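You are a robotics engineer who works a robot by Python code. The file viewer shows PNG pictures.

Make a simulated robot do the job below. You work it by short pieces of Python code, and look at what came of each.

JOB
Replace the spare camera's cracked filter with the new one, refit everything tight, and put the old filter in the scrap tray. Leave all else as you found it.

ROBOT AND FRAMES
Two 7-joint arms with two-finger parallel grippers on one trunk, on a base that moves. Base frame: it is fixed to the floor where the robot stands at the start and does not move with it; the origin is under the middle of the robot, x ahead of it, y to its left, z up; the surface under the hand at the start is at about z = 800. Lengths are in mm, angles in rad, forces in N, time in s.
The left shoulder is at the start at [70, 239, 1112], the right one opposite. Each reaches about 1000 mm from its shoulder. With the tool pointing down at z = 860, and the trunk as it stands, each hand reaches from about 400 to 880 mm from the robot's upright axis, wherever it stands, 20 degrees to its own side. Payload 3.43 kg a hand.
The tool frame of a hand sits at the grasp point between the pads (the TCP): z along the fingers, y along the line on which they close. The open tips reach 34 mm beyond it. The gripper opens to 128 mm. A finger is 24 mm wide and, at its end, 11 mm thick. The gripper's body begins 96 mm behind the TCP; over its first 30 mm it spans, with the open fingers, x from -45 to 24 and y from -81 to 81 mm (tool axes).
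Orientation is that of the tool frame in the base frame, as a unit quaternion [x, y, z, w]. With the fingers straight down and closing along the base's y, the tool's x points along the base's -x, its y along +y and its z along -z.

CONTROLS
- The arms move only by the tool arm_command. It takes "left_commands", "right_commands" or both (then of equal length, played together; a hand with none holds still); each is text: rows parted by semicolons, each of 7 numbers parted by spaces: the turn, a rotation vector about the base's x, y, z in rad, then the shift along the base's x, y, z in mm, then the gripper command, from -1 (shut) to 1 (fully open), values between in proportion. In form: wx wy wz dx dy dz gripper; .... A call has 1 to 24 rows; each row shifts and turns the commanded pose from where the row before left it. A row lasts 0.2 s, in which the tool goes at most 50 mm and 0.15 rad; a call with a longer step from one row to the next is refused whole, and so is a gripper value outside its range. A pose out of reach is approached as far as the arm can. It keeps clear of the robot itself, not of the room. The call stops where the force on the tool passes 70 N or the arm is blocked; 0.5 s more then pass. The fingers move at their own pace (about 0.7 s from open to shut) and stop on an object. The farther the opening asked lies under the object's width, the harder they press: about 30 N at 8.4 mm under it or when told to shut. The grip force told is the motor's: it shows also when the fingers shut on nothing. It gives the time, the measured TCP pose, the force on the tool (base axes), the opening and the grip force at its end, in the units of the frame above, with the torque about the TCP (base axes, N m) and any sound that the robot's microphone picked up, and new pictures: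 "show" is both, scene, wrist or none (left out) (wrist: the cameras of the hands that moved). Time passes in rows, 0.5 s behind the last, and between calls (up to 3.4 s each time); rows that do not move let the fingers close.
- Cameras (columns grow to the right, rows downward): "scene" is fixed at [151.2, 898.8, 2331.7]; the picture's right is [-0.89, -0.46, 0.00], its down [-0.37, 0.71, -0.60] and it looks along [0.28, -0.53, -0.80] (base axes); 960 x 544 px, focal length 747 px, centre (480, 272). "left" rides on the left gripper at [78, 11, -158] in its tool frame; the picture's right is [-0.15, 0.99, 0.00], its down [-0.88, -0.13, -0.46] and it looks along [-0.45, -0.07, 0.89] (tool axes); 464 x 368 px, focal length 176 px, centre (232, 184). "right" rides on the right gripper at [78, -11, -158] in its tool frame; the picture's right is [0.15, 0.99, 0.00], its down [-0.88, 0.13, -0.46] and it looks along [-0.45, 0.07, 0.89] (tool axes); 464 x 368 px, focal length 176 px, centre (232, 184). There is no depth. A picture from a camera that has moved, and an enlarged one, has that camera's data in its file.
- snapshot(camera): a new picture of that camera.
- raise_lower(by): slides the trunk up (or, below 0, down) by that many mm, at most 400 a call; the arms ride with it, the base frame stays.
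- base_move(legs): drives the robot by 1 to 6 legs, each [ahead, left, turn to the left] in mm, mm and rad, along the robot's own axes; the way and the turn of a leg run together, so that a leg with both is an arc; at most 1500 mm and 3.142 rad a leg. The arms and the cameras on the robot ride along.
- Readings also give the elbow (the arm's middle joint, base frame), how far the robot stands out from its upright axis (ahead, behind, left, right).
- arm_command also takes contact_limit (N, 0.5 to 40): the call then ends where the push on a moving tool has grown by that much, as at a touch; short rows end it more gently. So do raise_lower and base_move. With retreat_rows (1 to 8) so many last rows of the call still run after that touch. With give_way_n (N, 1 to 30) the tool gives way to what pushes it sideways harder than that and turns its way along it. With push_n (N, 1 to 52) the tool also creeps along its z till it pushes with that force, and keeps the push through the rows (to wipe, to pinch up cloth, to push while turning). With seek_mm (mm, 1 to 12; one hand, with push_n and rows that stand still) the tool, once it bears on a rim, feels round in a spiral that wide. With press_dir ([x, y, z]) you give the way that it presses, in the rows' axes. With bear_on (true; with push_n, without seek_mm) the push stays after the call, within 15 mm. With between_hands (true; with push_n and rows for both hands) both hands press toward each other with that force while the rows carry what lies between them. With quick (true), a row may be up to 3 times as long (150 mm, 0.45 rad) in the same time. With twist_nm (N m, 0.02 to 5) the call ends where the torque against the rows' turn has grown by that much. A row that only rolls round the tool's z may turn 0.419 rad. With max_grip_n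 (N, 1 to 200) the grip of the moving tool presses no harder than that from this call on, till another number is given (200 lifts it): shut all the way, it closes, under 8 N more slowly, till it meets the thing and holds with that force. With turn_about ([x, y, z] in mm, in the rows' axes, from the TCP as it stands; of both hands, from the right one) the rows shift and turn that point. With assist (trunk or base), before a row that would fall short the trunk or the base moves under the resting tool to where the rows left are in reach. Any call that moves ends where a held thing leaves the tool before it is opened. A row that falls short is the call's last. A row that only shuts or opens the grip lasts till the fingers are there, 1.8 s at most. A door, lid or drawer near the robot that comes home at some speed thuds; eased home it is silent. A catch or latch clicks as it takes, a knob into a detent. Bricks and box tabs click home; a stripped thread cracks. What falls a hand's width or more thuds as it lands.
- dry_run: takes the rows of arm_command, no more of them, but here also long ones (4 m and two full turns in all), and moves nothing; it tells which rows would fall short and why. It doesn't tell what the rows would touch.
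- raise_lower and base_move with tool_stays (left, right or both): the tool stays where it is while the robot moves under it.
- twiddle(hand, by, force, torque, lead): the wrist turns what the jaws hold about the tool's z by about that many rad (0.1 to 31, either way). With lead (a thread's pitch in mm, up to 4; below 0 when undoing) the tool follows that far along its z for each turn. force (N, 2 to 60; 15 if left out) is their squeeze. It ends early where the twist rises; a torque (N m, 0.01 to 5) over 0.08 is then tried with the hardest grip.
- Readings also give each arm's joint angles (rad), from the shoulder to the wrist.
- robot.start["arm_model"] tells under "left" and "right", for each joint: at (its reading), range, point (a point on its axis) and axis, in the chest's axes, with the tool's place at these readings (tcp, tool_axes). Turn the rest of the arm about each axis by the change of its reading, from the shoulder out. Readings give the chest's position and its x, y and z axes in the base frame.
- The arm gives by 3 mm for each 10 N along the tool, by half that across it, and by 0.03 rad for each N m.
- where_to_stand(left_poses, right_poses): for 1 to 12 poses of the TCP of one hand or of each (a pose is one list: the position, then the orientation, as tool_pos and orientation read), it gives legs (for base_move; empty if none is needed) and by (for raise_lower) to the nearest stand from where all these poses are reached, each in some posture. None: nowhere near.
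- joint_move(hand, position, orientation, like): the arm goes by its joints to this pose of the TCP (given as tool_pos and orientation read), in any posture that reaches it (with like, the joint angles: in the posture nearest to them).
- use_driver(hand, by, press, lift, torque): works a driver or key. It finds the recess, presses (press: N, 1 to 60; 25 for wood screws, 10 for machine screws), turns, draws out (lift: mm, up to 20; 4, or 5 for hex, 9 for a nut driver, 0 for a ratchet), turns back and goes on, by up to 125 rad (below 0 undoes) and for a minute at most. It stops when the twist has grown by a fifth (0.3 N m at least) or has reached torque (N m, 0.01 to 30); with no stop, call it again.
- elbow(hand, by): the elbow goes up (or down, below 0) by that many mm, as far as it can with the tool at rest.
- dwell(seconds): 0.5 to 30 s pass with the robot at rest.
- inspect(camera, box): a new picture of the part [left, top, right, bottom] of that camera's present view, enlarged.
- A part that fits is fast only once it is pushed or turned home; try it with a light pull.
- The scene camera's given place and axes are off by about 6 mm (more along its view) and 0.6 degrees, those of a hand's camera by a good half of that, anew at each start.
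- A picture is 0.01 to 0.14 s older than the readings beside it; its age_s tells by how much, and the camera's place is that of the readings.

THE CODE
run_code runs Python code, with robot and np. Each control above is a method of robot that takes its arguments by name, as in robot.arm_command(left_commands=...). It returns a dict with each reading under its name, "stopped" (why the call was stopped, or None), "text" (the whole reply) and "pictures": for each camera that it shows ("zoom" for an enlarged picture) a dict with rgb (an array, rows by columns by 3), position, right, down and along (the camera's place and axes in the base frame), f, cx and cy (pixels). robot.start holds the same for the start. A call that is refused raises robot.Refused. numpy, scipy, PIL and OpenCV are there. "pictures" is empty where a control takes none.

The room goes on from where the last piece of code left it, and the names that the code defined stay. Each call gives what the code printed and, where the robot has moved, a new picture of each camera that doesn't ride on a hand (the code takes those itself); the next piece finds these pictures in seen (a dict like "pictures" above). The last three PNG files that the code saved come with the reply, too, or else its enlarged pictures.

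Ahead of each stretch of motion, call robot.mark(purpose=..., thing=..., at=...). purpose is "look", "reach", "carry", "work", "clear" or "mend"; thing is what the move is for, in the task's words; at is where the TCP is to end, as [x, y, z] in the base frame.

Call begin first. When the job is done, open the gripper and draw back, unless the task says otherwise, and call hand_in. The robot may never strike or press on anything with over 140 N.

Request:
begin()

```text
The code runs in /workdir/runs/start0.
time: 0.0
left_tool_pos: [577.7, 211.4, 1099.7]
left_orientation: [0.0, 1.0, 0.0, -0.001]
left_contact_force: [0.4, -0.3, 0.5]
left_torque: [0.0, 0.02, -0.02]
left_finger_gap: 127.9
left_gripper_force: 0.1
left_joint angles: [1.749, 0.651, -1.203, 1.728, -1.34, 2.011, -1.988]
left_elbow: [423.5, 474.1, 1187.4]
right_tool_pos: [482.6, -200.1, 1139.2]
right_orientation: [0.0, 1.0, -0.001, -0.001]
right_contact_force: [-0.3, 0.8, 1.0]
right_torque: [-0.02, 0.02, 0.01]
right_finger_gap: 128.0
right_gripper_force: 0.1
right_joint angles: [1.852, 0.695, -1.162, 1.957, -1.114, 2.009, -1.73]
right_elbow: [404.1, -490.1, 1219.1]
trunk travel left (down, up): [-592.0, 348.0]
robot x, y, heading: [1.8, 0.8, -0.002]
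stands out: [631.0, 299.0, 557.0, 571.0]
chest position: [4.3, -1.0, 1111.8]
chest axes: [[1.0, 0.0, -0.0042], [0.0, 1.0, 0.0], [0.0042, 0.0, 1.0]]
at 0 s; pictures: scene
```

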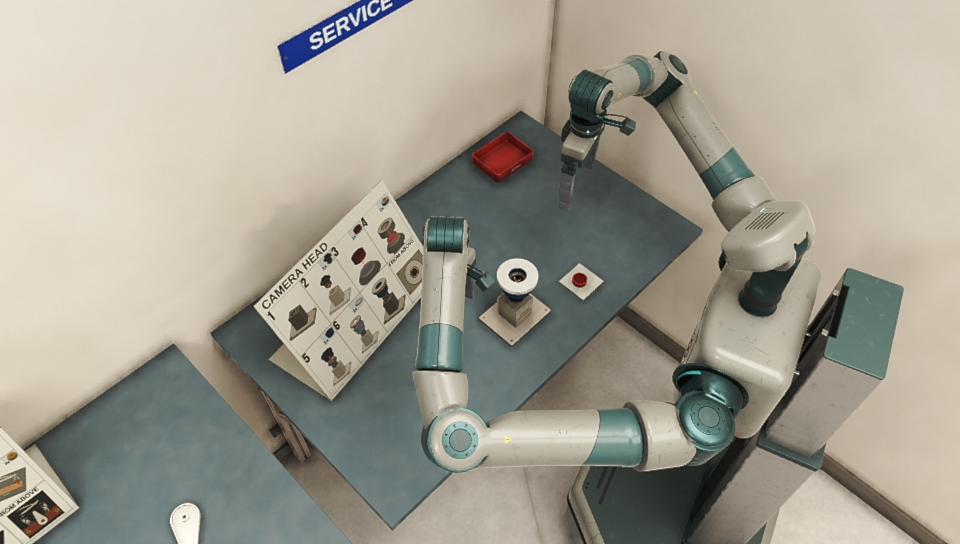

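```python
from PIL import Image
import os
print(robot.start.keys())
def save(p,name,scale=1):
    im=Image.fromarray(np.asarray(p['rgb']).astype(np.uint8))
    if scale!=1: im=im.resize((int(im.width*scale),int(im.height*scale)),Image.LANCZOS)
    im.save(name)
z1=robot.inspect(camera='scene',box=[240,170,450,410])['pictures']['zoom']; save(z1,'card.png')
z2=robot.inspect(camera='scene',box=[465,245,625,355])['pictures']['zoom']; save(z2,'cam.png')
l=robot.snapshot(camera='left')['pictures']['left']; save(l,'l.png',2)
for k,v in z2.items():
    print(k, v if k!='rgb' else v.shape)
print(robot.start['arm_model'])
```

```text
dict_keys(['stopped', 'text', 'time', 'left_tool_pos', 'left_orientation', 'left_contact_force', 'left_torque', 'left_finger_gap', 'left_gripper_force', 'left_joint angles', 'left_elbow', 'right_tool_pos', 'right_orientation', 'right_contact_force', 'right_torque', 'right_finger_gap', 'right_gripper_force', 'right_joint angles', 'right_elbow', 'trunk travel left (down, up)', 'robot x, y, heading', 'stands out', 'chest position', 'chest axes', 'pictures', 'arm_model'])
position [ 151.2  898.8 2331.7]
right [-0.8876 -0.4607  0.    ]
down [-0.3696  0.712  -0.597 ]
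along [ 0.275  -0.5299 -0.8022]
f 3695.8
cx 158.5
cy 133.5
age_s 0.071
rgb (544, 960, 3)
{'left': {'at': [1.74899, 0.65136, -1.20271, 1.72718, -1.33971, 2.01062, -1.98758], 'range': [[-1.15192, 2.96706], [-0.40143, 2.56563], [-2.56563, 2.56563], [0.03491, 2.51327], [-2.86234, 2.86234], [-2.00713, 2.00713], [-3.00197, 3.00197]], 'point': [[65.3, 163.3, 0.6], [65.3, 239.5, 0.6], [165.8, 317.4, 19.2], [416.4, 475.0, 77.3], [483.2, 401.7, 130.4], [566.4, 212.3, 228.5], [566.8, 212.3, 173.5]], 'axis': [[0.0, -1.0, 0.0], [-0.1813, 0.0, 0.9834], [-0.782, -0.6063, -0.1442], [0.3837, -0.2861, -0.878], [-0.3634, 0.8273, -0.4284], [0.9143, 0.405, 0.0067], [-0.0073, -0.0001, 1.0]], 'slides': [False, False, False, False, False, False, False], 'tcp': [568.1, 212.3, -7.5], 'tool_axes': [[-1.0, -0.0001, -0.0073], [-0.0001, 1.0, 0.0001], [0.0073, 0.0001, -1.0]]}, 'right': {'at': [1.85214, 0.69447, -1.16169, 1.95686, -1.113, 2.00905, -1.7298], 'range': [[-1.15192, 2.96706], [-0.40143, 2.56563], [-2.56563, 2.56563], [0.03491, 2.51327], [-2.86234, 2.86234], [-2.00713, 2.00713], [-3.00197, 3.00197]], 'point': [[65.3, -163.3, 0.6], [65.3, -239.4, 0.6], [160.1, -321.7, 28.5], [395.9, -490.6, 111.2], [438.9, -404.9, 170.3], [471.1, -200.3, 267.6], [471.5, -200.3, 212.6]], 'axis': [[0.0, -1.0, 0.0], [0.2816, 0.0, -0.9595], [0.7373, -0.64, 0.2164], [-0.5027, -0.3057, 0.8086], [0.1405, 0.8941, 0.4253], [-0.9873, 0.1586, -0.0072], [0.0073, 0.0, -1.0]], 'slides': [False, False, False, False, False, False, False], 'tcp': [472.8, -200.3, 31.6], 'tool_axes': [[-1.0, 0.0002, -0.0073], [0.0002, 1.0, 0.0], [0.0073, 0.0, -1.0]]}}
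at 0 s; pictures: card.png, cam.png, l.png
```

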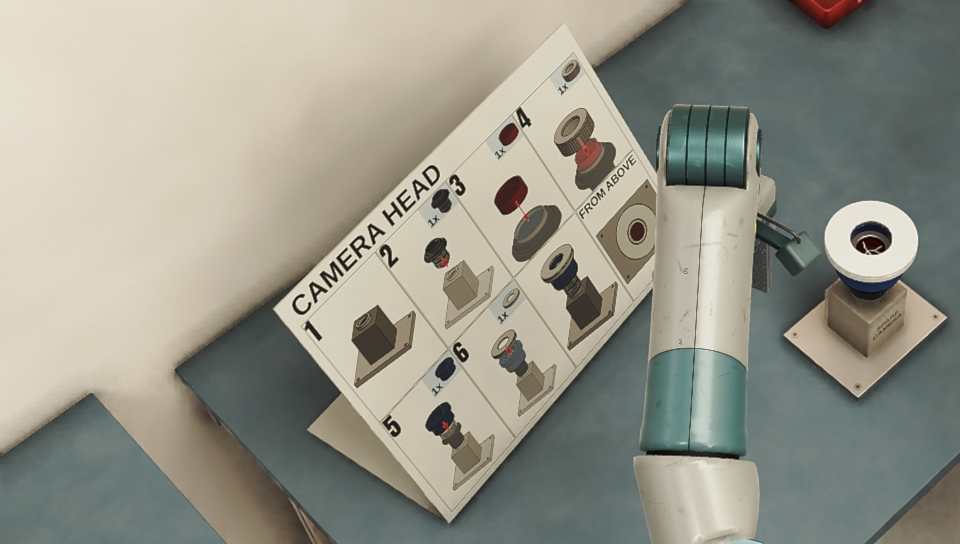

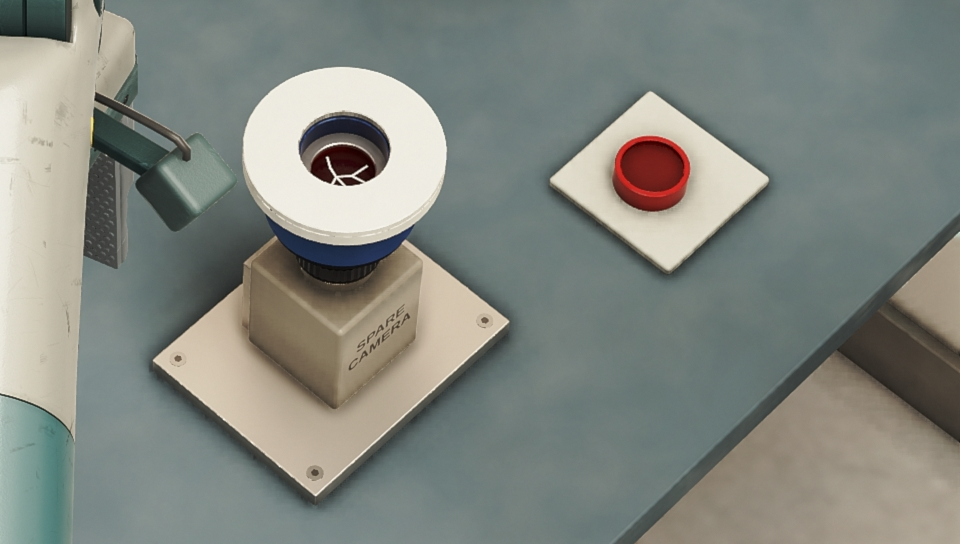

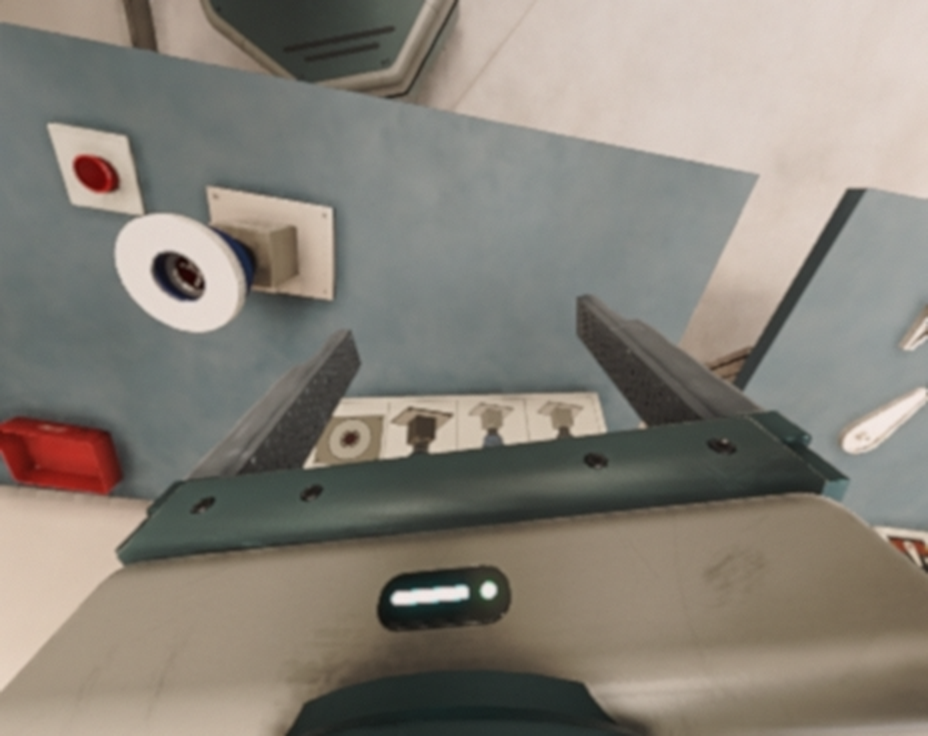

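```python
import cv2
def zoom(cam,box,name=None):
    z=robot.inspect(camera=cam,box=box)['pictures']['zoom']
    if name: save(z,name)
    return z
za=zoom('scene',[320,180,440,270],'a.png')
zb=zoom('scene',[280,240,420,330],'b.png')
zc=zoom('scene',[285,295,425,395],'c.png')
for z in (za,zb,zc): print(z['f'],z['cx'],z['cy'])
```

```text
4517.1 1084.4 556.1
4517.1 1265.8 193.4
4065.4 1160.0 -125.1
at 0 s; pictures: a.png, b.png, c.png
```

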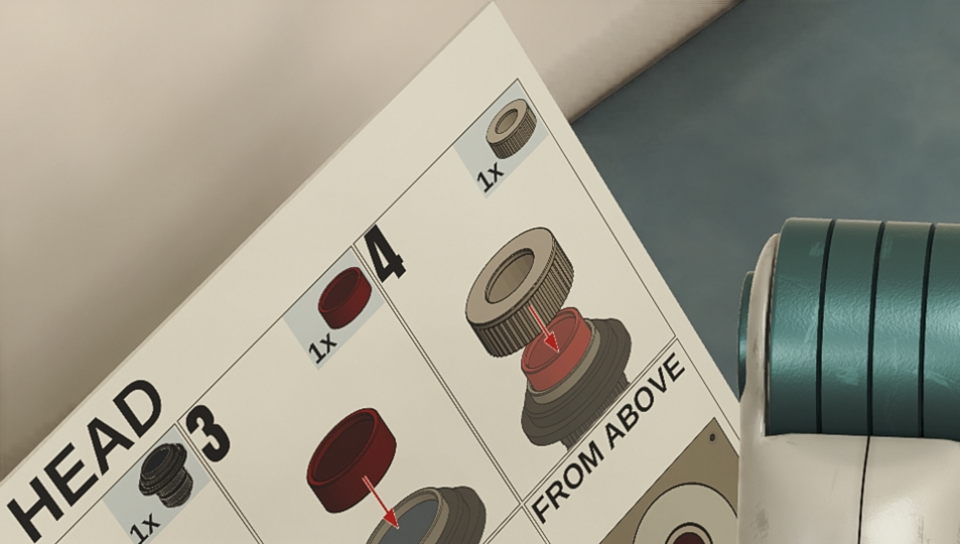

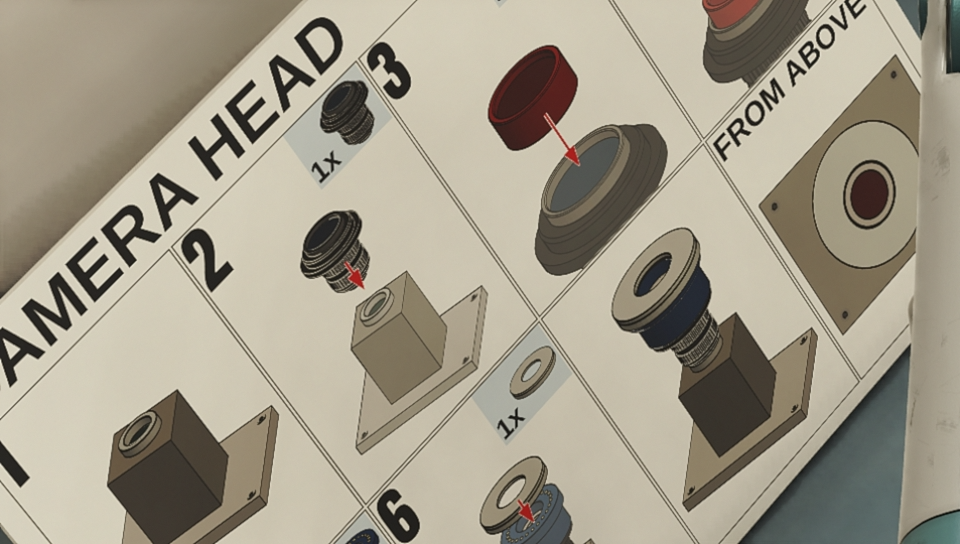

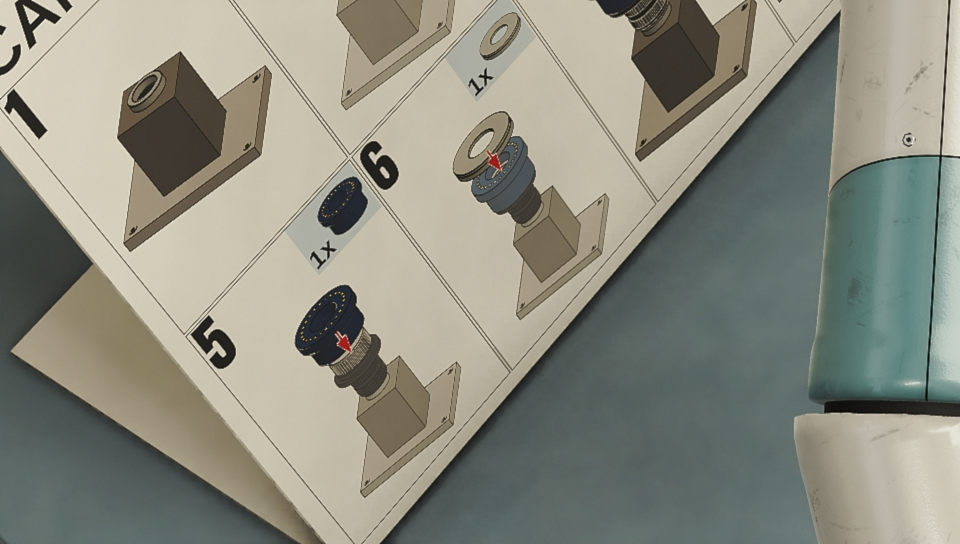

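```python
S=robot.start['pictures']['scene']
def ray(p,u,v):
    d=np.array(p['along'])+np.array(p['right'])*(u-p['cx'])/p['f']+np.array(p['down'])*(v-p['cy'])/p['f']
    return np.array(p['position'],float),d/np.linalg.norm(d)
def onz(p,u,v,z):
    o,d=ray(p,u,v); return o+d*(z-o[2])/d[2]
def proj(p,X):
    X=np.asarray(X,float)-np.array(p['position'])
    w=X@np.array(p['along'])
    return np.stack([p['cx']+p['f']*(X@np.array(p['right']))/w,p['cy']+p['f']*(X@np.array(p['down']))/w],-1)
# mosaic of card at 6x
K=6
x0,y0,x1,y1=240,170,460,410
mos=np.zeros(((y1-y0)*K,(x1-x0)*K,3),np.uint8)
for bx in (240,330):
    for by in (170,250,325):
        z=zoom('scene',[bx,by,bx+150,by+85])
        s=z['f']/S['f']
        # mosaic px -> zoom px
        A=np.array([[s/K,0,(x0-S['cx'])*s+z['cx']],[0,s/K,(y0-S['cy'])*s+z['cy']]])
        w=cv2.warpAffine(z['rgb'],A,(mos.shape[1],mos.shape[0]),flags=cv2.WARP_INVERSE_MAP|cv2.INTER_CUBIC)
        m=cv2.warpAffine(np.ones(z['rgb'].shape[:2],np.uint8),A,(mos.shape[1],mos.shape[0]),flags=cv2.WARP_INVERSE_MAP|cv2.INTER_NEAREST)
        m=cv2.erode(m,np.ones((7,7),np.uint8))
        mos[m>0]=w[m>0]
s=z1['f']/S['f']
c=np.array([[273,308],[563,23],[690,233],[449,521]],float)
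c=((c-[z1['cx'],z1['cy']])/s+[S['cx'],S['cy']]-[x0,y0])*K
H=cv2.getPerspectiveTransform(c.astype(np.float32),np.float32([[0,0],[1800,0],[1800,1250],[0,1250]]))
rect=cv2.warpPerspective(mos,H,(1800,1250),flags=cv2.INTER_CUBIC)
Image.fromarray(rect[150:720]).save('a.png');Image.fromarray(rect[680:]).save('b.png')
r=robot.snapshot(camera='right')['pictures']['right']; save(r,'r.png',2)
```

```text
at 0 s; pictures: a.png, b.png, r.png
```

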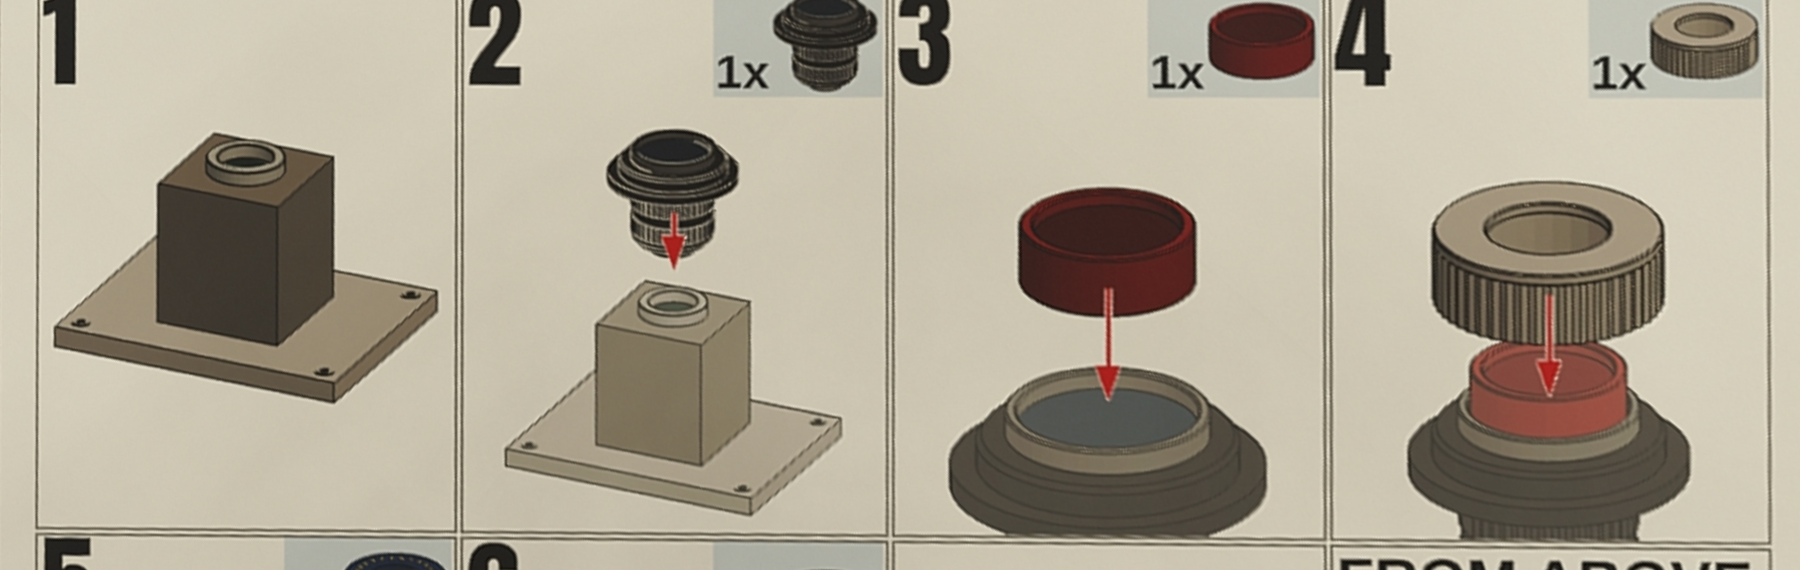

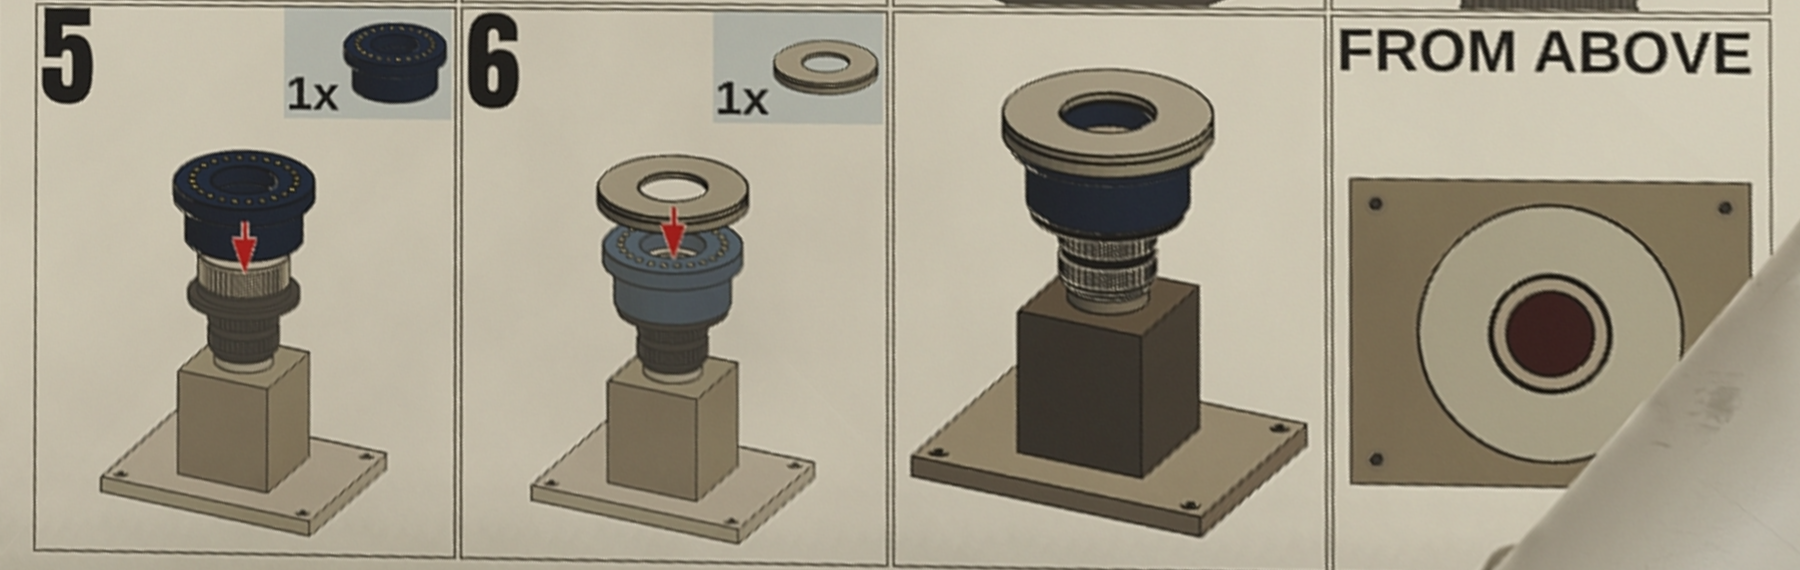

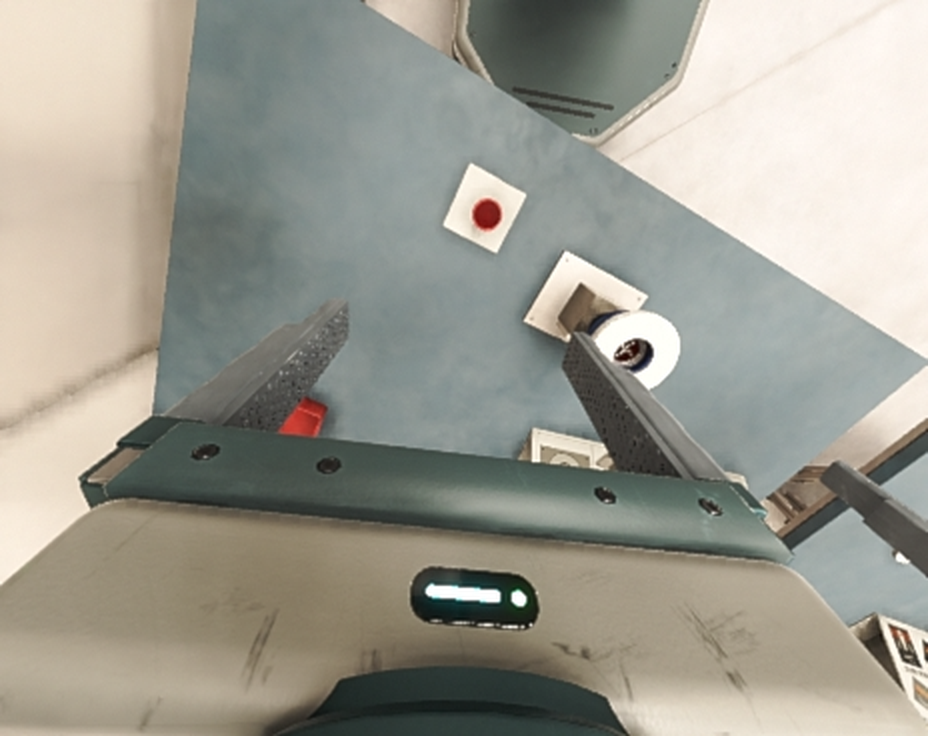

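```python
zl=zoom('left',[10,50,180,185],'a.png')
zr=zoom('right',[205,75,355,205],'b.png')
save(zl,'a.png',2);save(zr,'b.png',2)
for z in (zl,zr):
    print({k:(v if k!='rgb' else v.shape) for k,v in z.items()})
zs=zoom('scene',[460,250,620,350],'c.png')
print({k:(v if k!='rgb' else v.shape) for k,v in zs.items()})
```

```text
{'position': array([ 500. ,  222.1, 1257.7]), 'right': array([1.461e-01, 9.892e-01, 5.000e-04]), 'down': array([ 0.8812, -0.1304,  0.4545]), 'along': array([ 0.4497, -0.066 , -0.8907]), 'f': 480.8, 'cx': 605.5, 'cy': 365.3, 'age_s': 0.029, 'rgb': (368, 464, 3)}
{'position': array([ 404.8, -212.2, 1297.6]), 'right': array([-0.1459,  0.9894,  0.0013]), 'down': array([0.8808, 0.1293, 0.4554]), 'along': array([ 0.4504,  0.0675, -0.8903]), 'f': 499.3, 'cx': 96.1, 'cy': 308.6, 'age_s': 0.014, 'rgb': (368, 464, 3)}
{'position': array([ 151.2,  898.8, 2331.7]), 'right': array([-0.8876, -0.4607,  0.    ]), 'down': array([-0.3696,  0.712 , -0.597 ]), 'along': array([ 0.275 , -0.5299, -0.8022]), 'f': 4065.4, 'cx': 153.6, 'cy': 119.7, 'age_s': 0.071, 'rgb': (544, 960, 3)}
at 0 s; pictures: a.png, b.png, c.png
```

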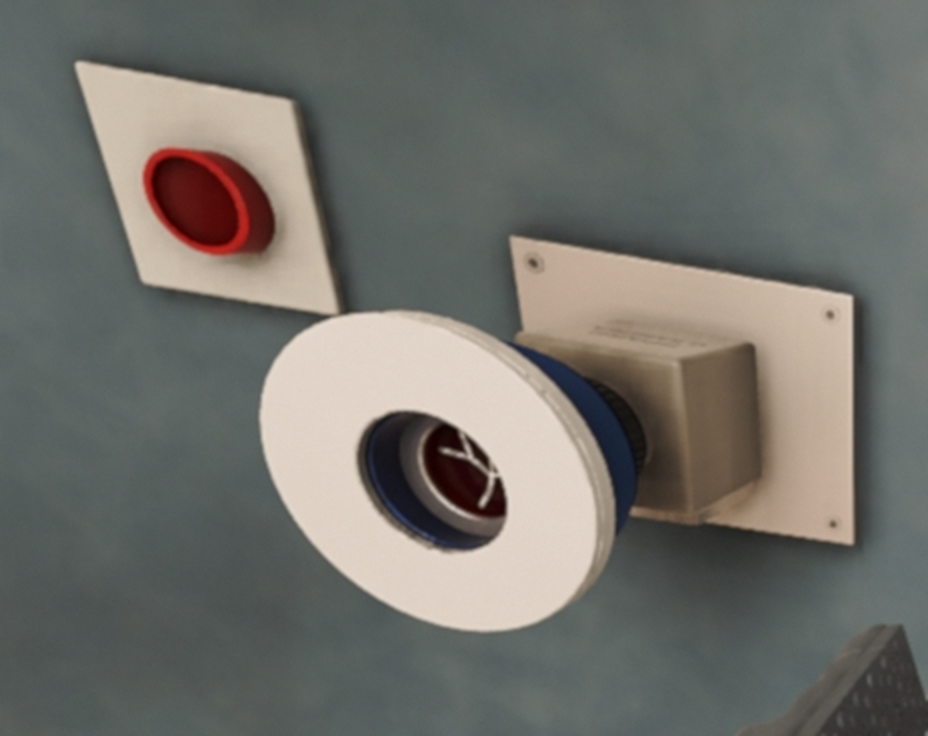

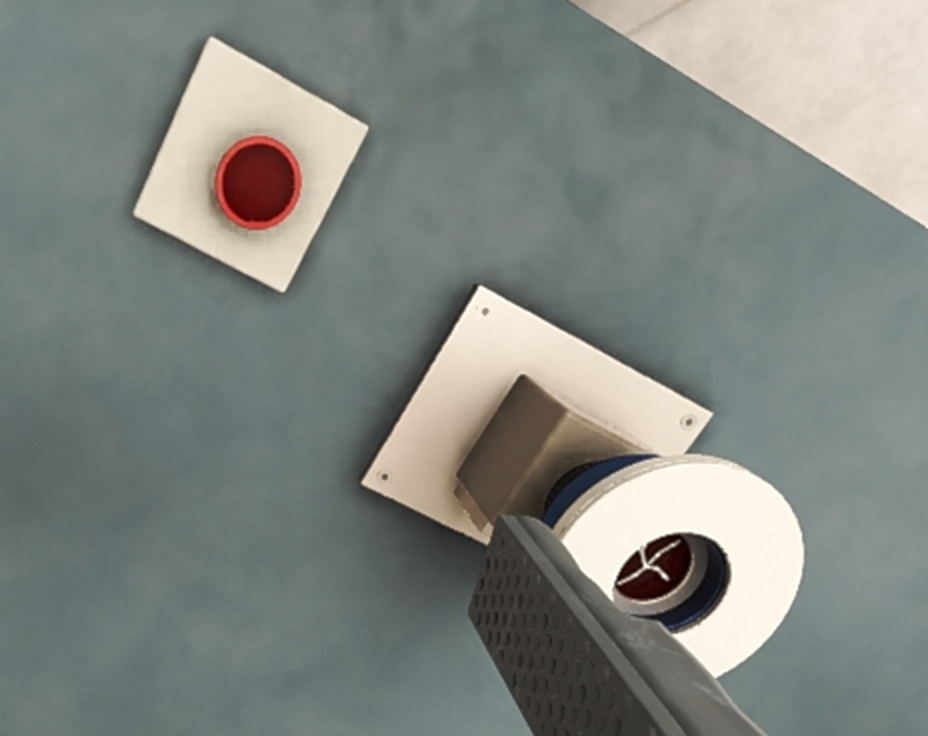

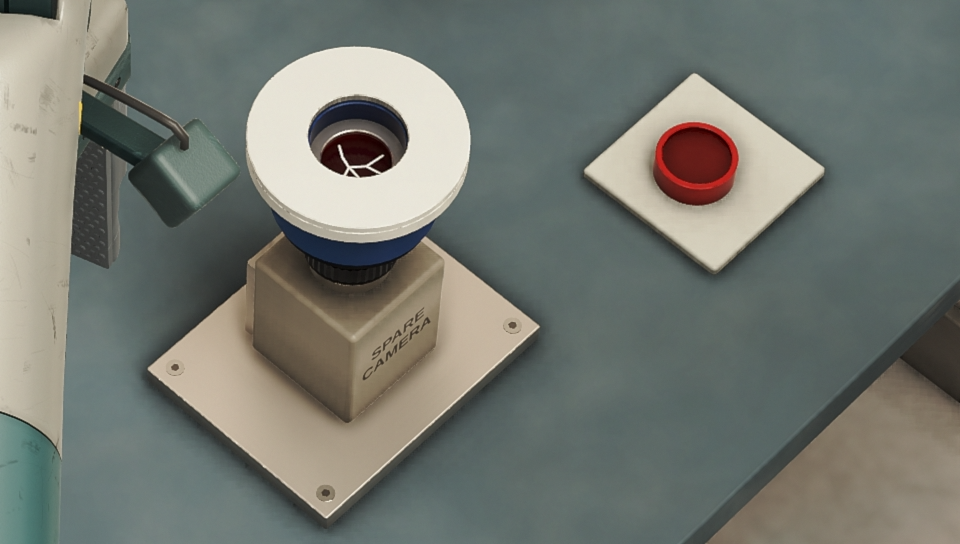

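```python
from scipy.optimize import least_squares
from scipy.spatial.transform import Rotation as Rot
def tri(obs):
    A=np.zeros((3,3));b=np.zeros(3)
    rs=[ray(p,u,v) for p,u,v in obs]
    for o,d in rs:
        M=np.eye(3)-np.outer(d,d);A+=M;b+=M@o
    X=np.linalg.solve(A,b)
    return X,[round(float(np.linalg.norm(np.cross(X-o,d))),1) for o,d in rs]
pts={'A':[(zs,512,325),(zl,533/2,263/2),(zr,485/2,311/2)],
'B':[(zs,325,493),(zl,830/2,315/2),(zr,688/2,422/2)],
'C':[(zs,175,367),(zl,833/2,524/2)],
'P1':[(zs,825,170),(zl,76/2,62/2),(zr,211/2,37/2)],
'P2':[(zs,714,271),(zl,293/2,100/2),(zr,368/2,127/2)],
'P3':[(zs,584,171),(zl,338/2,314/2),(zr,284/2,292/2)],
'P4':[(zs,695,73),(zl,142/2,282/2),(zr,134/2,214/2)],
'filt':[(zs,697,156),(zl,196/2,201/2),(zr,258/2,183/2)],
'diff':[(zs,358.5,136),(zl,432/2,481/2),(zr,671/2,583/2)],
}
np.set_printoptions(precision=2,suppress=True,linewidth=160)
for k,o in pts.items():
    print(k,*tri(o), tri(o[1:])[0] if len(o)>2 else '')
for n,uv in dict(tray1=(472,156),tray2=(505,132),tray3=(533,150),tray4=(499,176)).items(): print(n,onz(S,*uv,825))
for n,uv in dict(t1=(521,111),t2=(702,231),t3=(393,527),t4=(211,331),card1=(332,400),card2=(269,360)).items(): print(n,onz(S,*uv,800))
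fl=zoom('left',[140,130,330,230]);fr=zoom('right',[140,130,330,230])
save(fl,'a.png',2);save(fr,'b.png',2)
zt=zoom('scene',[440,110,600,200],'c.png')
```

```text
A [469.98 -63.42 819.43] [8.5, 8.5, 1.6] [468.53 -60.92 808.76]
B [506.77  51.59 818.02] [7.3, 8.0, 2.3] [506.2   55.34 807.3 ]
C [568.62  76.47 921.12] [0.6, 0.6] 
P1 [ 378.69 -207.73  816.54] [9.6, 9.3, 0.6] [ 375.78 -207.12  804.61]
P2 [ 402.16 -134.1   814.5 ] [9.4, 9.6, 1.0] [ 399.45 -132.47  802.26]
P3 [ 476.12 -158.06  814.92] [9.4, 8.8, 1.5] [ 474.56 -156.62  804.25]
P4 [ 452.57 -231.89  816.35] [10.1, 8.9, 1.7] [ 450.66 -231.3   805.41]
filt [ 430.81 -179.28  829.17] [9.6, 9.1, 1.1] [ 428.58 -178.13  818.15]
diff [531.63 -20.53 974.59] [8.4, 7.2, 1.8] [530.63 -16.99 968.88]
tray1 [ 877.17 -450.67  825.  ]
tray2 [ 837.7  -582.46  825.  ]
tray3 [ 733.56 -552.47  825.  ]
tray4 [ 774.04 -415.95  825.  ]
t1 [ 846.87 -712.47  800.  ]
t2 [ 214.1  -506.25  800.  ]
t3 [535.25 543.54 800.  ]
t4 [1170.71  343.62  800.  ]
card1 [807.4  362.46 800.  ]
card2 [997.52 344.09 800.  ]
at 0 s; pictures: a.png, b.png, c.png
```

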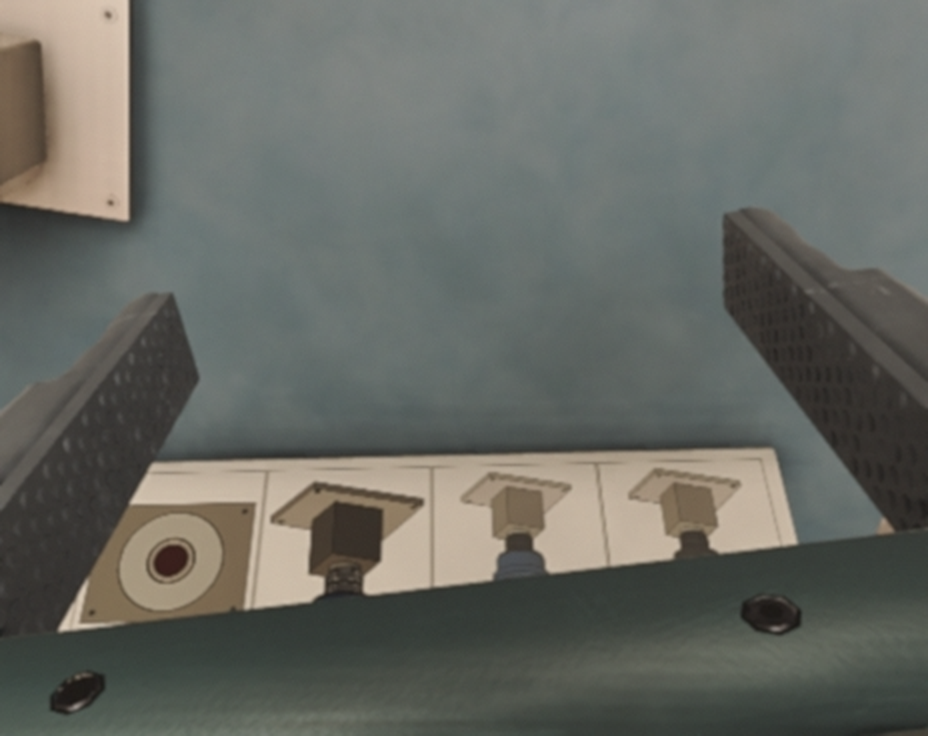

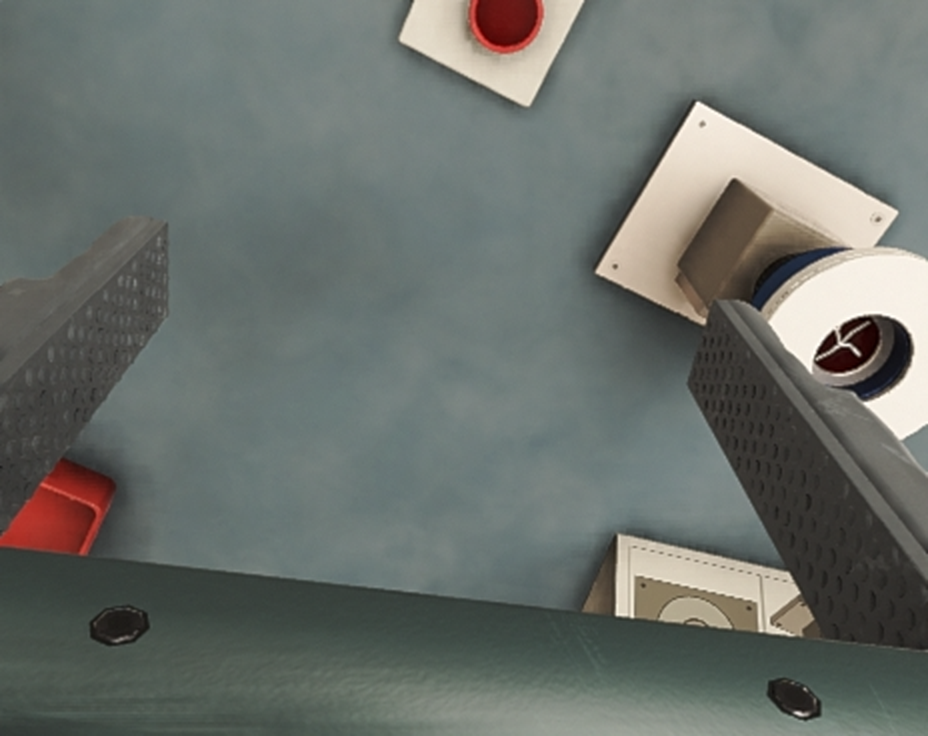

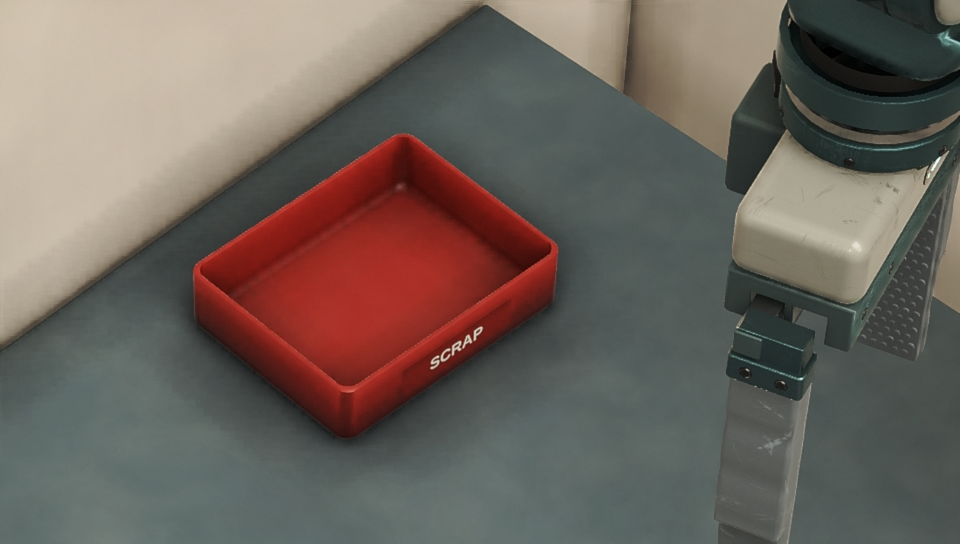

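```python
from scipy.ndimage import map_coordinates, gaussian_filter
zf=zoom('scene',[500,135,660,225])
def toolR(q): return Rot.from_quat(q).as_matrix()
st=robot.start
def overlay(p,curves,name,scale=1,pr=None,crop=None):
    pr=pr or proj
    im=cv2.resize(np.ascontiguousarray(p['rgb']),None,fx=scale,fy=scale,interpolation=cv2.INTER_CUBIC)
    cols=[(0,255,0),(255,255,0),(0,255,255),(255,0,255),(255,128,0),(0,128,255)]
    for i,c in enumerate(curves):
        for u,v in np.atleast_2d(pr(p,c))*scale-0.5:
            cv2.circle(im,(int(round(u*16)),int(round(v*16))),16,cols[i%6],-1,cv2.LINE_AA,4)
    if crop is not None: im=im[crop[1]:crop[3],crop[0]:crop[2]]
    Image.fromarray(im).save(name)
tips=np.array([[sx*12,sy*yy,34] for sx in(-1,1) for sy in (-1,1) for yy in (64,75)],float)
TR=np.array(st['right_tool_pos'])+tips@toolR(st['right_orientation']).T
TL=np.array(st['left_tool_pos'])+tips@toolR(st['left_orientation']).T
overlay(zf,[TR],'a.png');overlay(fr,[TR],'b.png',2);overlay(fl,[TL],'c.png',2)
print(st['right_tool_pos'],st['right_orientation'],type(st['right_orientation']))
```

```text
[482.6, -200.1, 1139.2] [0.0, 1.0, -0.001, -0.001] <class 'list'>
at 0 s; pictures: a.png, b.png, c.png
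```

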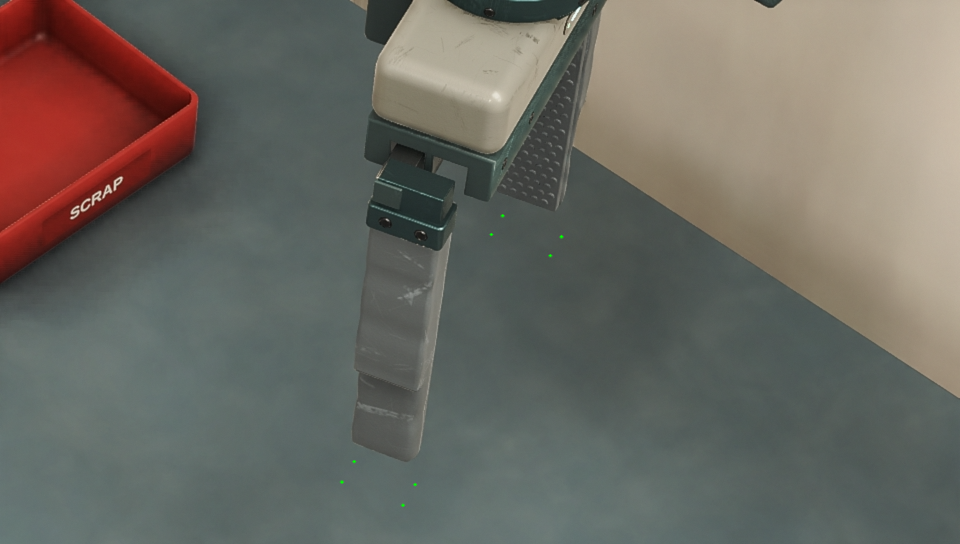

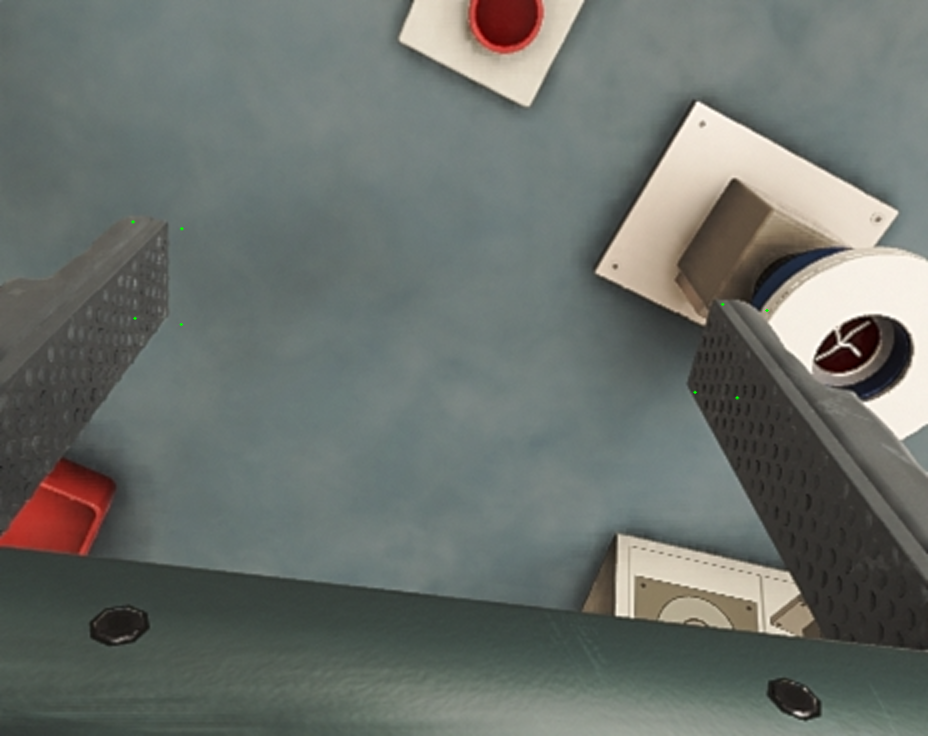

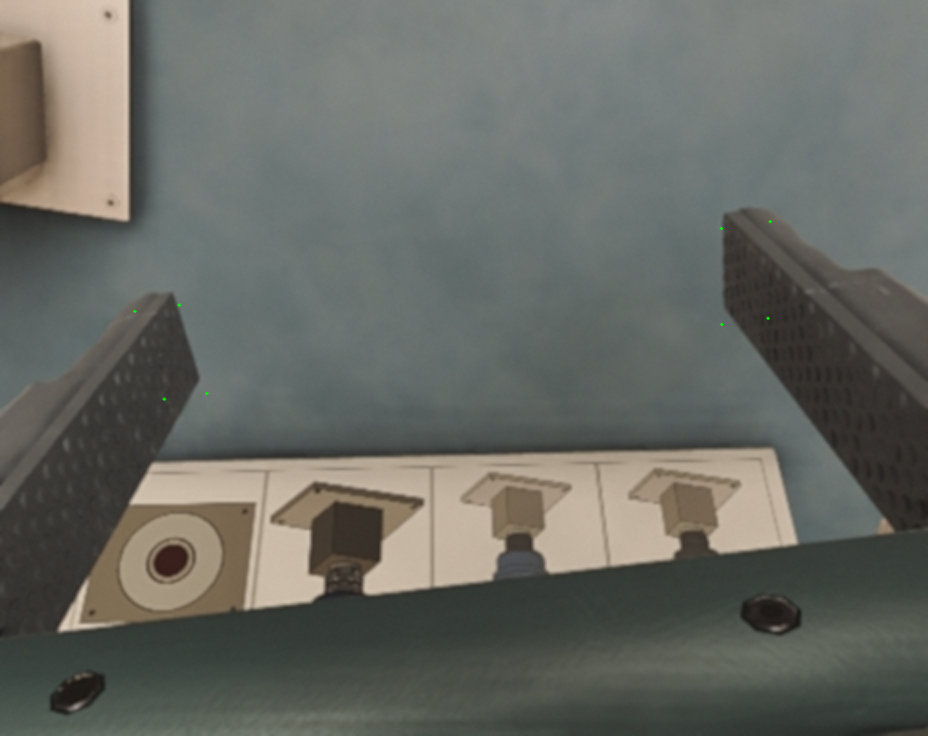

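```python
CAL={c:np.zeros(6) for c in ('scene','left','right')}
def tag(p,c): p['cam']=c; return p
for p in (S,zs,zf,zt,z2): tag(p,'scene')
for p in (zl,fl,l): tag(p,'left')
for p in (zr,fr,r): tag(p,'right')
def zoom(cam,box,name=None,scale=None):
    z=tag(robot.inspect(camera=cam,box=[int(round(b)) for b in box])['pictures']['zoom'],cam)
    if name: save(z,name,scale or (1 if cam=='scene' else 2))
    return z
def snap(cam,name=None):
    z=tag(robot.snapshot(camera=cam)['pictures'][cam],cam)
    if name: save(z,name,1 if cam=='scene' else 2)
    return z
def pose(p,cal=None):
    c=(cal or CAL)[p['cam']]
    R0=np.array([p['right'],p['down'],p['along']]).T
    return np.array(p['position'])+R0@c[3:], R0@Rot.from_rotvec(c[:3]).as_matrix()
def cproj(p,X,cal=None):
    o,R=pose(p,cal); Y=(np.asarray(X,float)-o)@R
    return np.stack([p['cx']+p['f']*Y[...,0]/Y[...,2],p['cy']+p['f']*Y[...,1]/Y[...,2]],-1)
def conz(p,uv,z,cal=None):
    o,R=pose(p,cal); uv=np.asarray(uv,float)
    d=np.stack([(uv[...,0]-p['cx'])/p['f'],(uv[...,1]-p['cy'])/p['f'],np.ones(uv.shape[:-1])],-1)@R.T
    return o+d*((z-o[2])/d[...,2])[...,None]
def circ(c,n=90,a0=0,a1=2*np.pi):
    a=np.linspace(a0,a1,n,endpoint=False)
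    return np.stack([c[0]+c[3]*np.cos(a),c[1]+c[3]*np.sin(a),np.full(n,c[2])],-1)
def cres(p,uv,c,cal=None):
    X=conz(p,uv,c[2],cal); d=X[:,:2]-c[:2]; n=d/np.linalg.norm(d,axis=1)[:,None]
    Q=np.c_[c[:2]+n*c[3],np.full(len(n),c[2])]
    q=cproj(p,Q,cal); t=cproj(p,Q+np.c_[-n[:,1],n[:,0],0*n[:,0]]*0.1,cal)-q
    t/=np.linalg.norm(t,axis=1)[:,None]
    e=uv-q
    return e[:,0]*t[:,1]-e[:,1]*t[:,0]
def edges(p,c,w=4,n=90,sign=0,chan=None,a0=0,a1=2*np.pi,thr=4):
    im=p['rgb'].astype(float); g=im.mean(2) if chan is None else im@np.array(chan,float)
    g=gaussian_filter(g,0.7)
    q=cproj(p,circ(c,n,a0,a1)); q2=cproj(p,circ(c,n,a0+.01,a1+.01)); qo=cproj(p,circ([c[0],c[1],c[2],c[3]+.1],n,a0,a1))
    t=q2-q;t/=np.linalg.norm(t,axis=1)[:,None]; N=np.c_[t[:,1],-t[:,0]]; N*=np.sign(((qo-q)*N).sum(1))[:,None]
    s=np.arange(-w,w+.01,.1);out=[]
    for a,b in zip(q,N):
        P=a+s[:,None]*b
        if P.min()<2 or P[:,0].max()>g.shape[1]-2 or P[:,1].max()>g.shape[0]-2: continue
        v=map_coordinates(g,[P[:,1]-.5,P[:,0]-.5],order=1); d=np.gradient(gaussian_filter(v,5,mode='nearest'))*10
        d=np.abs(d) if sign==0 else d*sign
        i=d.argmax()
        if d[i]>thr and 3<i<len(s)-4: out.append(P[i])
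    return np.array(out)
PO=[(k,p,np.array([u,v])) for k,o in pts.items() if k not in('filt','diff') for p,u,v in o]
PO.append(('D',zr,np.array([384/2,477/2])))
PT={k:tri(o[1:])[0] for k,o in pts.items() if k not in('filt','diff','C')}
PT['C']=onz(zl,833/2,524/2,808);PT['D']=onz(zr,192,238.5,808)
FO=[]
for p,h,L in ((fr,'right',[(1,-1,168,222),(-1,-1,169,314),(1,1,714,301),(-1,1,688,383)]),(fl,'left',[(1,-1,173,293),(-1,-1,199,378),(1,1,724,214),(-1,1,724,306)])):
    for sx,sy,u,v in L: FO.append((p,np.array(st[h+'_tool_pos']),toolR(st[h+'_orientation']),sx,sy*64,np.array([u,v])/2,1.0))
FO.append((zf,np.array(st['right_tool_pos']),toolR(st['right_orientation']),1,-64,np.array([556,210.]),2.5))
FO.append((zf,np.array(st['right_tool_pos']),toolR(st['right_orientation']),1,74,np.array([413,462.]),4))
FO.append((zf,np.array(st['right_tool_pos']),toolR(st['right_orientation']),-1,74,np.array([352,440.]),4))
FO.append((zs,np.array(st['left_tool_pos']),toolR(st['left_orientation']),1,-64,np.array([109,268.]),2.5))
CO=[];CI={}
EXTRA=[]
def BA(verbose=True):
    pk=list(PT);ck=list(CI)
    x0=np.concatenate([CAL[c]*[100,100,100,1,1,1] for c in CAL]+[[11.5,34]]+[PT[k] for k in pk]+[CI[k] for k in ck])
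    def un(x):
        cal={c:x[6*i:6*i+6]*[.01,.01,.01,1,1,1] for i,c in enumerate(CAL)}
        P={k:x[20+3*i:23+3*i] for i,k in enumerate(pk)}; o=20+3*len(pk)
        C={k:x[o+4*i:o+4*i+4] for i,k in enumerate(ck)}
        return cal,x[18:20],P,C
    def f(x):
        cal,fw,P,C=un(x);R=[]
        R+=[cal['scene']/[.008,.008,.008,5,5,9],cal['left']/[.005,.005,.005,2.5,2.5,4],cal['right']/[.005,.005,.005,2.5,2.5,4],(fw-[11.7,34])/[.7,.5]]
        for k,p,uv in PO: R.append((cproj(p,P[k],cal)-uv)/(1.0 if p['cam']=='scene' else .6))
        for p,t,Rm,sx,y,uv,sg in FO: R.append((cproj(p,t+Rm@[sx*fw[0],y,fw[1]],cal)-uv)/sg)
        for k,p,uv in CO: R.append(cres(p,uv,C[k],cal)/max(.5,0.4*np.sqrt(len(uv)/6)))
        R.append(np.array([P['A'][2]-P[k][2] for k in 'BCD']+[P['P1'][2]-P[k][2] for k in ('P2','P3','P4')])/.1)
        for e in EXTRA: R.append(np.atleast_1d(e(cal,P,C)))
        return np.concatenate(R)
    s=least_squares(f,x0,loss='soft_l1',f_scale=2)
    cal,fw,P,C=un(s.x);CAL.update(cal);PT.update(P);CI.update(C)
    sd=un(np.sqrt(np.diag(np.linalg.pinv(s.jac.T@s.jac))))
    if verbose:
        print('cost',round(s.cost,1),len(s.fun),'fw',fw)
        for c in cal: print(c,np.degrees(cal[c][:3]),cal[c][3:])
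        for k in P: print(k,P[k],sd[2][k])
    for k in C: print(k,C[k],sd[3][k],[(p['cam'][0],round(float(np.std(cres(p,uv,C[k]))),2)) for kk,p,uv in CO if kk==k])
BA()
def ctri(obs):
    s=least_squares(lambda X:np.concatenate([(cproj(p,X)-[u,v]) for p,u,v in obs]),tri(obs)[0]);return s.x,s.fun
d0=ctri(pts['diff']);f0=ctri(pts['filt']);print(d0,f0)
print(np.linalg.norm(conz(zs,[247,137],d0[0][2])-conz(zs,[470,137],d0[0][2])),np.linalg.norm(conz(zs,[655,156],f0[0][2])-conz(zs,[739,156],f0[0][2])))
cs=[circ([*d0[0],46]),circ([*d0[0],21]),circ([*f0[0],19.5])]
overlay(zs,cs,'a.png',1,cproj);overlay(zl,cs,'b.png',2,cproj);overlay(zr,cs,'c.png',2,cproj)
```

```text
cost 9.6 92 fw [11.32 34.01]
scene [-0.61 -0.02  0.51] [-3.39 -3.76  1.46]
left [-0.17  0.17 -0.01] [-0.02  2.69  3.55]
right [-0.25  0.08 -0.06] [2.14 0.77 1.62]
A [473.03 -58.45 808.7 ] [0.84 0.92 1.99]
B [510.18  57.55 808.69] [0.88 0.78 1.99]
P1 [ 380.62 -204.56  803.51] [0.89 1.09 2.12]
P2 [ 404.54 -129.47  803.49] [0.86 0.96 2.12]
P3 [ 479.17 -153.97  803.52] [0.88 0.99 2.12]
P4 [ 455.35 -229.03  803.53] [0.9  1.16 2.12]
C [597.51  29.48 808.7 ] [1.04 0.89 1.99]
D [560.75 -86.31 808.7 ] [1.19 1.05 1.99]
(array([534.35, -14.34, 969.18]), array([ 0.2 ,  0.28, -0.12,  0.06, -0.14,  0.5 ])) (array([ 433.42, -175.34,  817.66]), array([ 0.23,  0.07, -0.02,  0.23,  0.1 ,  0.19]))
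92.17262340789486 38.403805475079814
at 0 s; pictures: a.png, b.png, c.png
```

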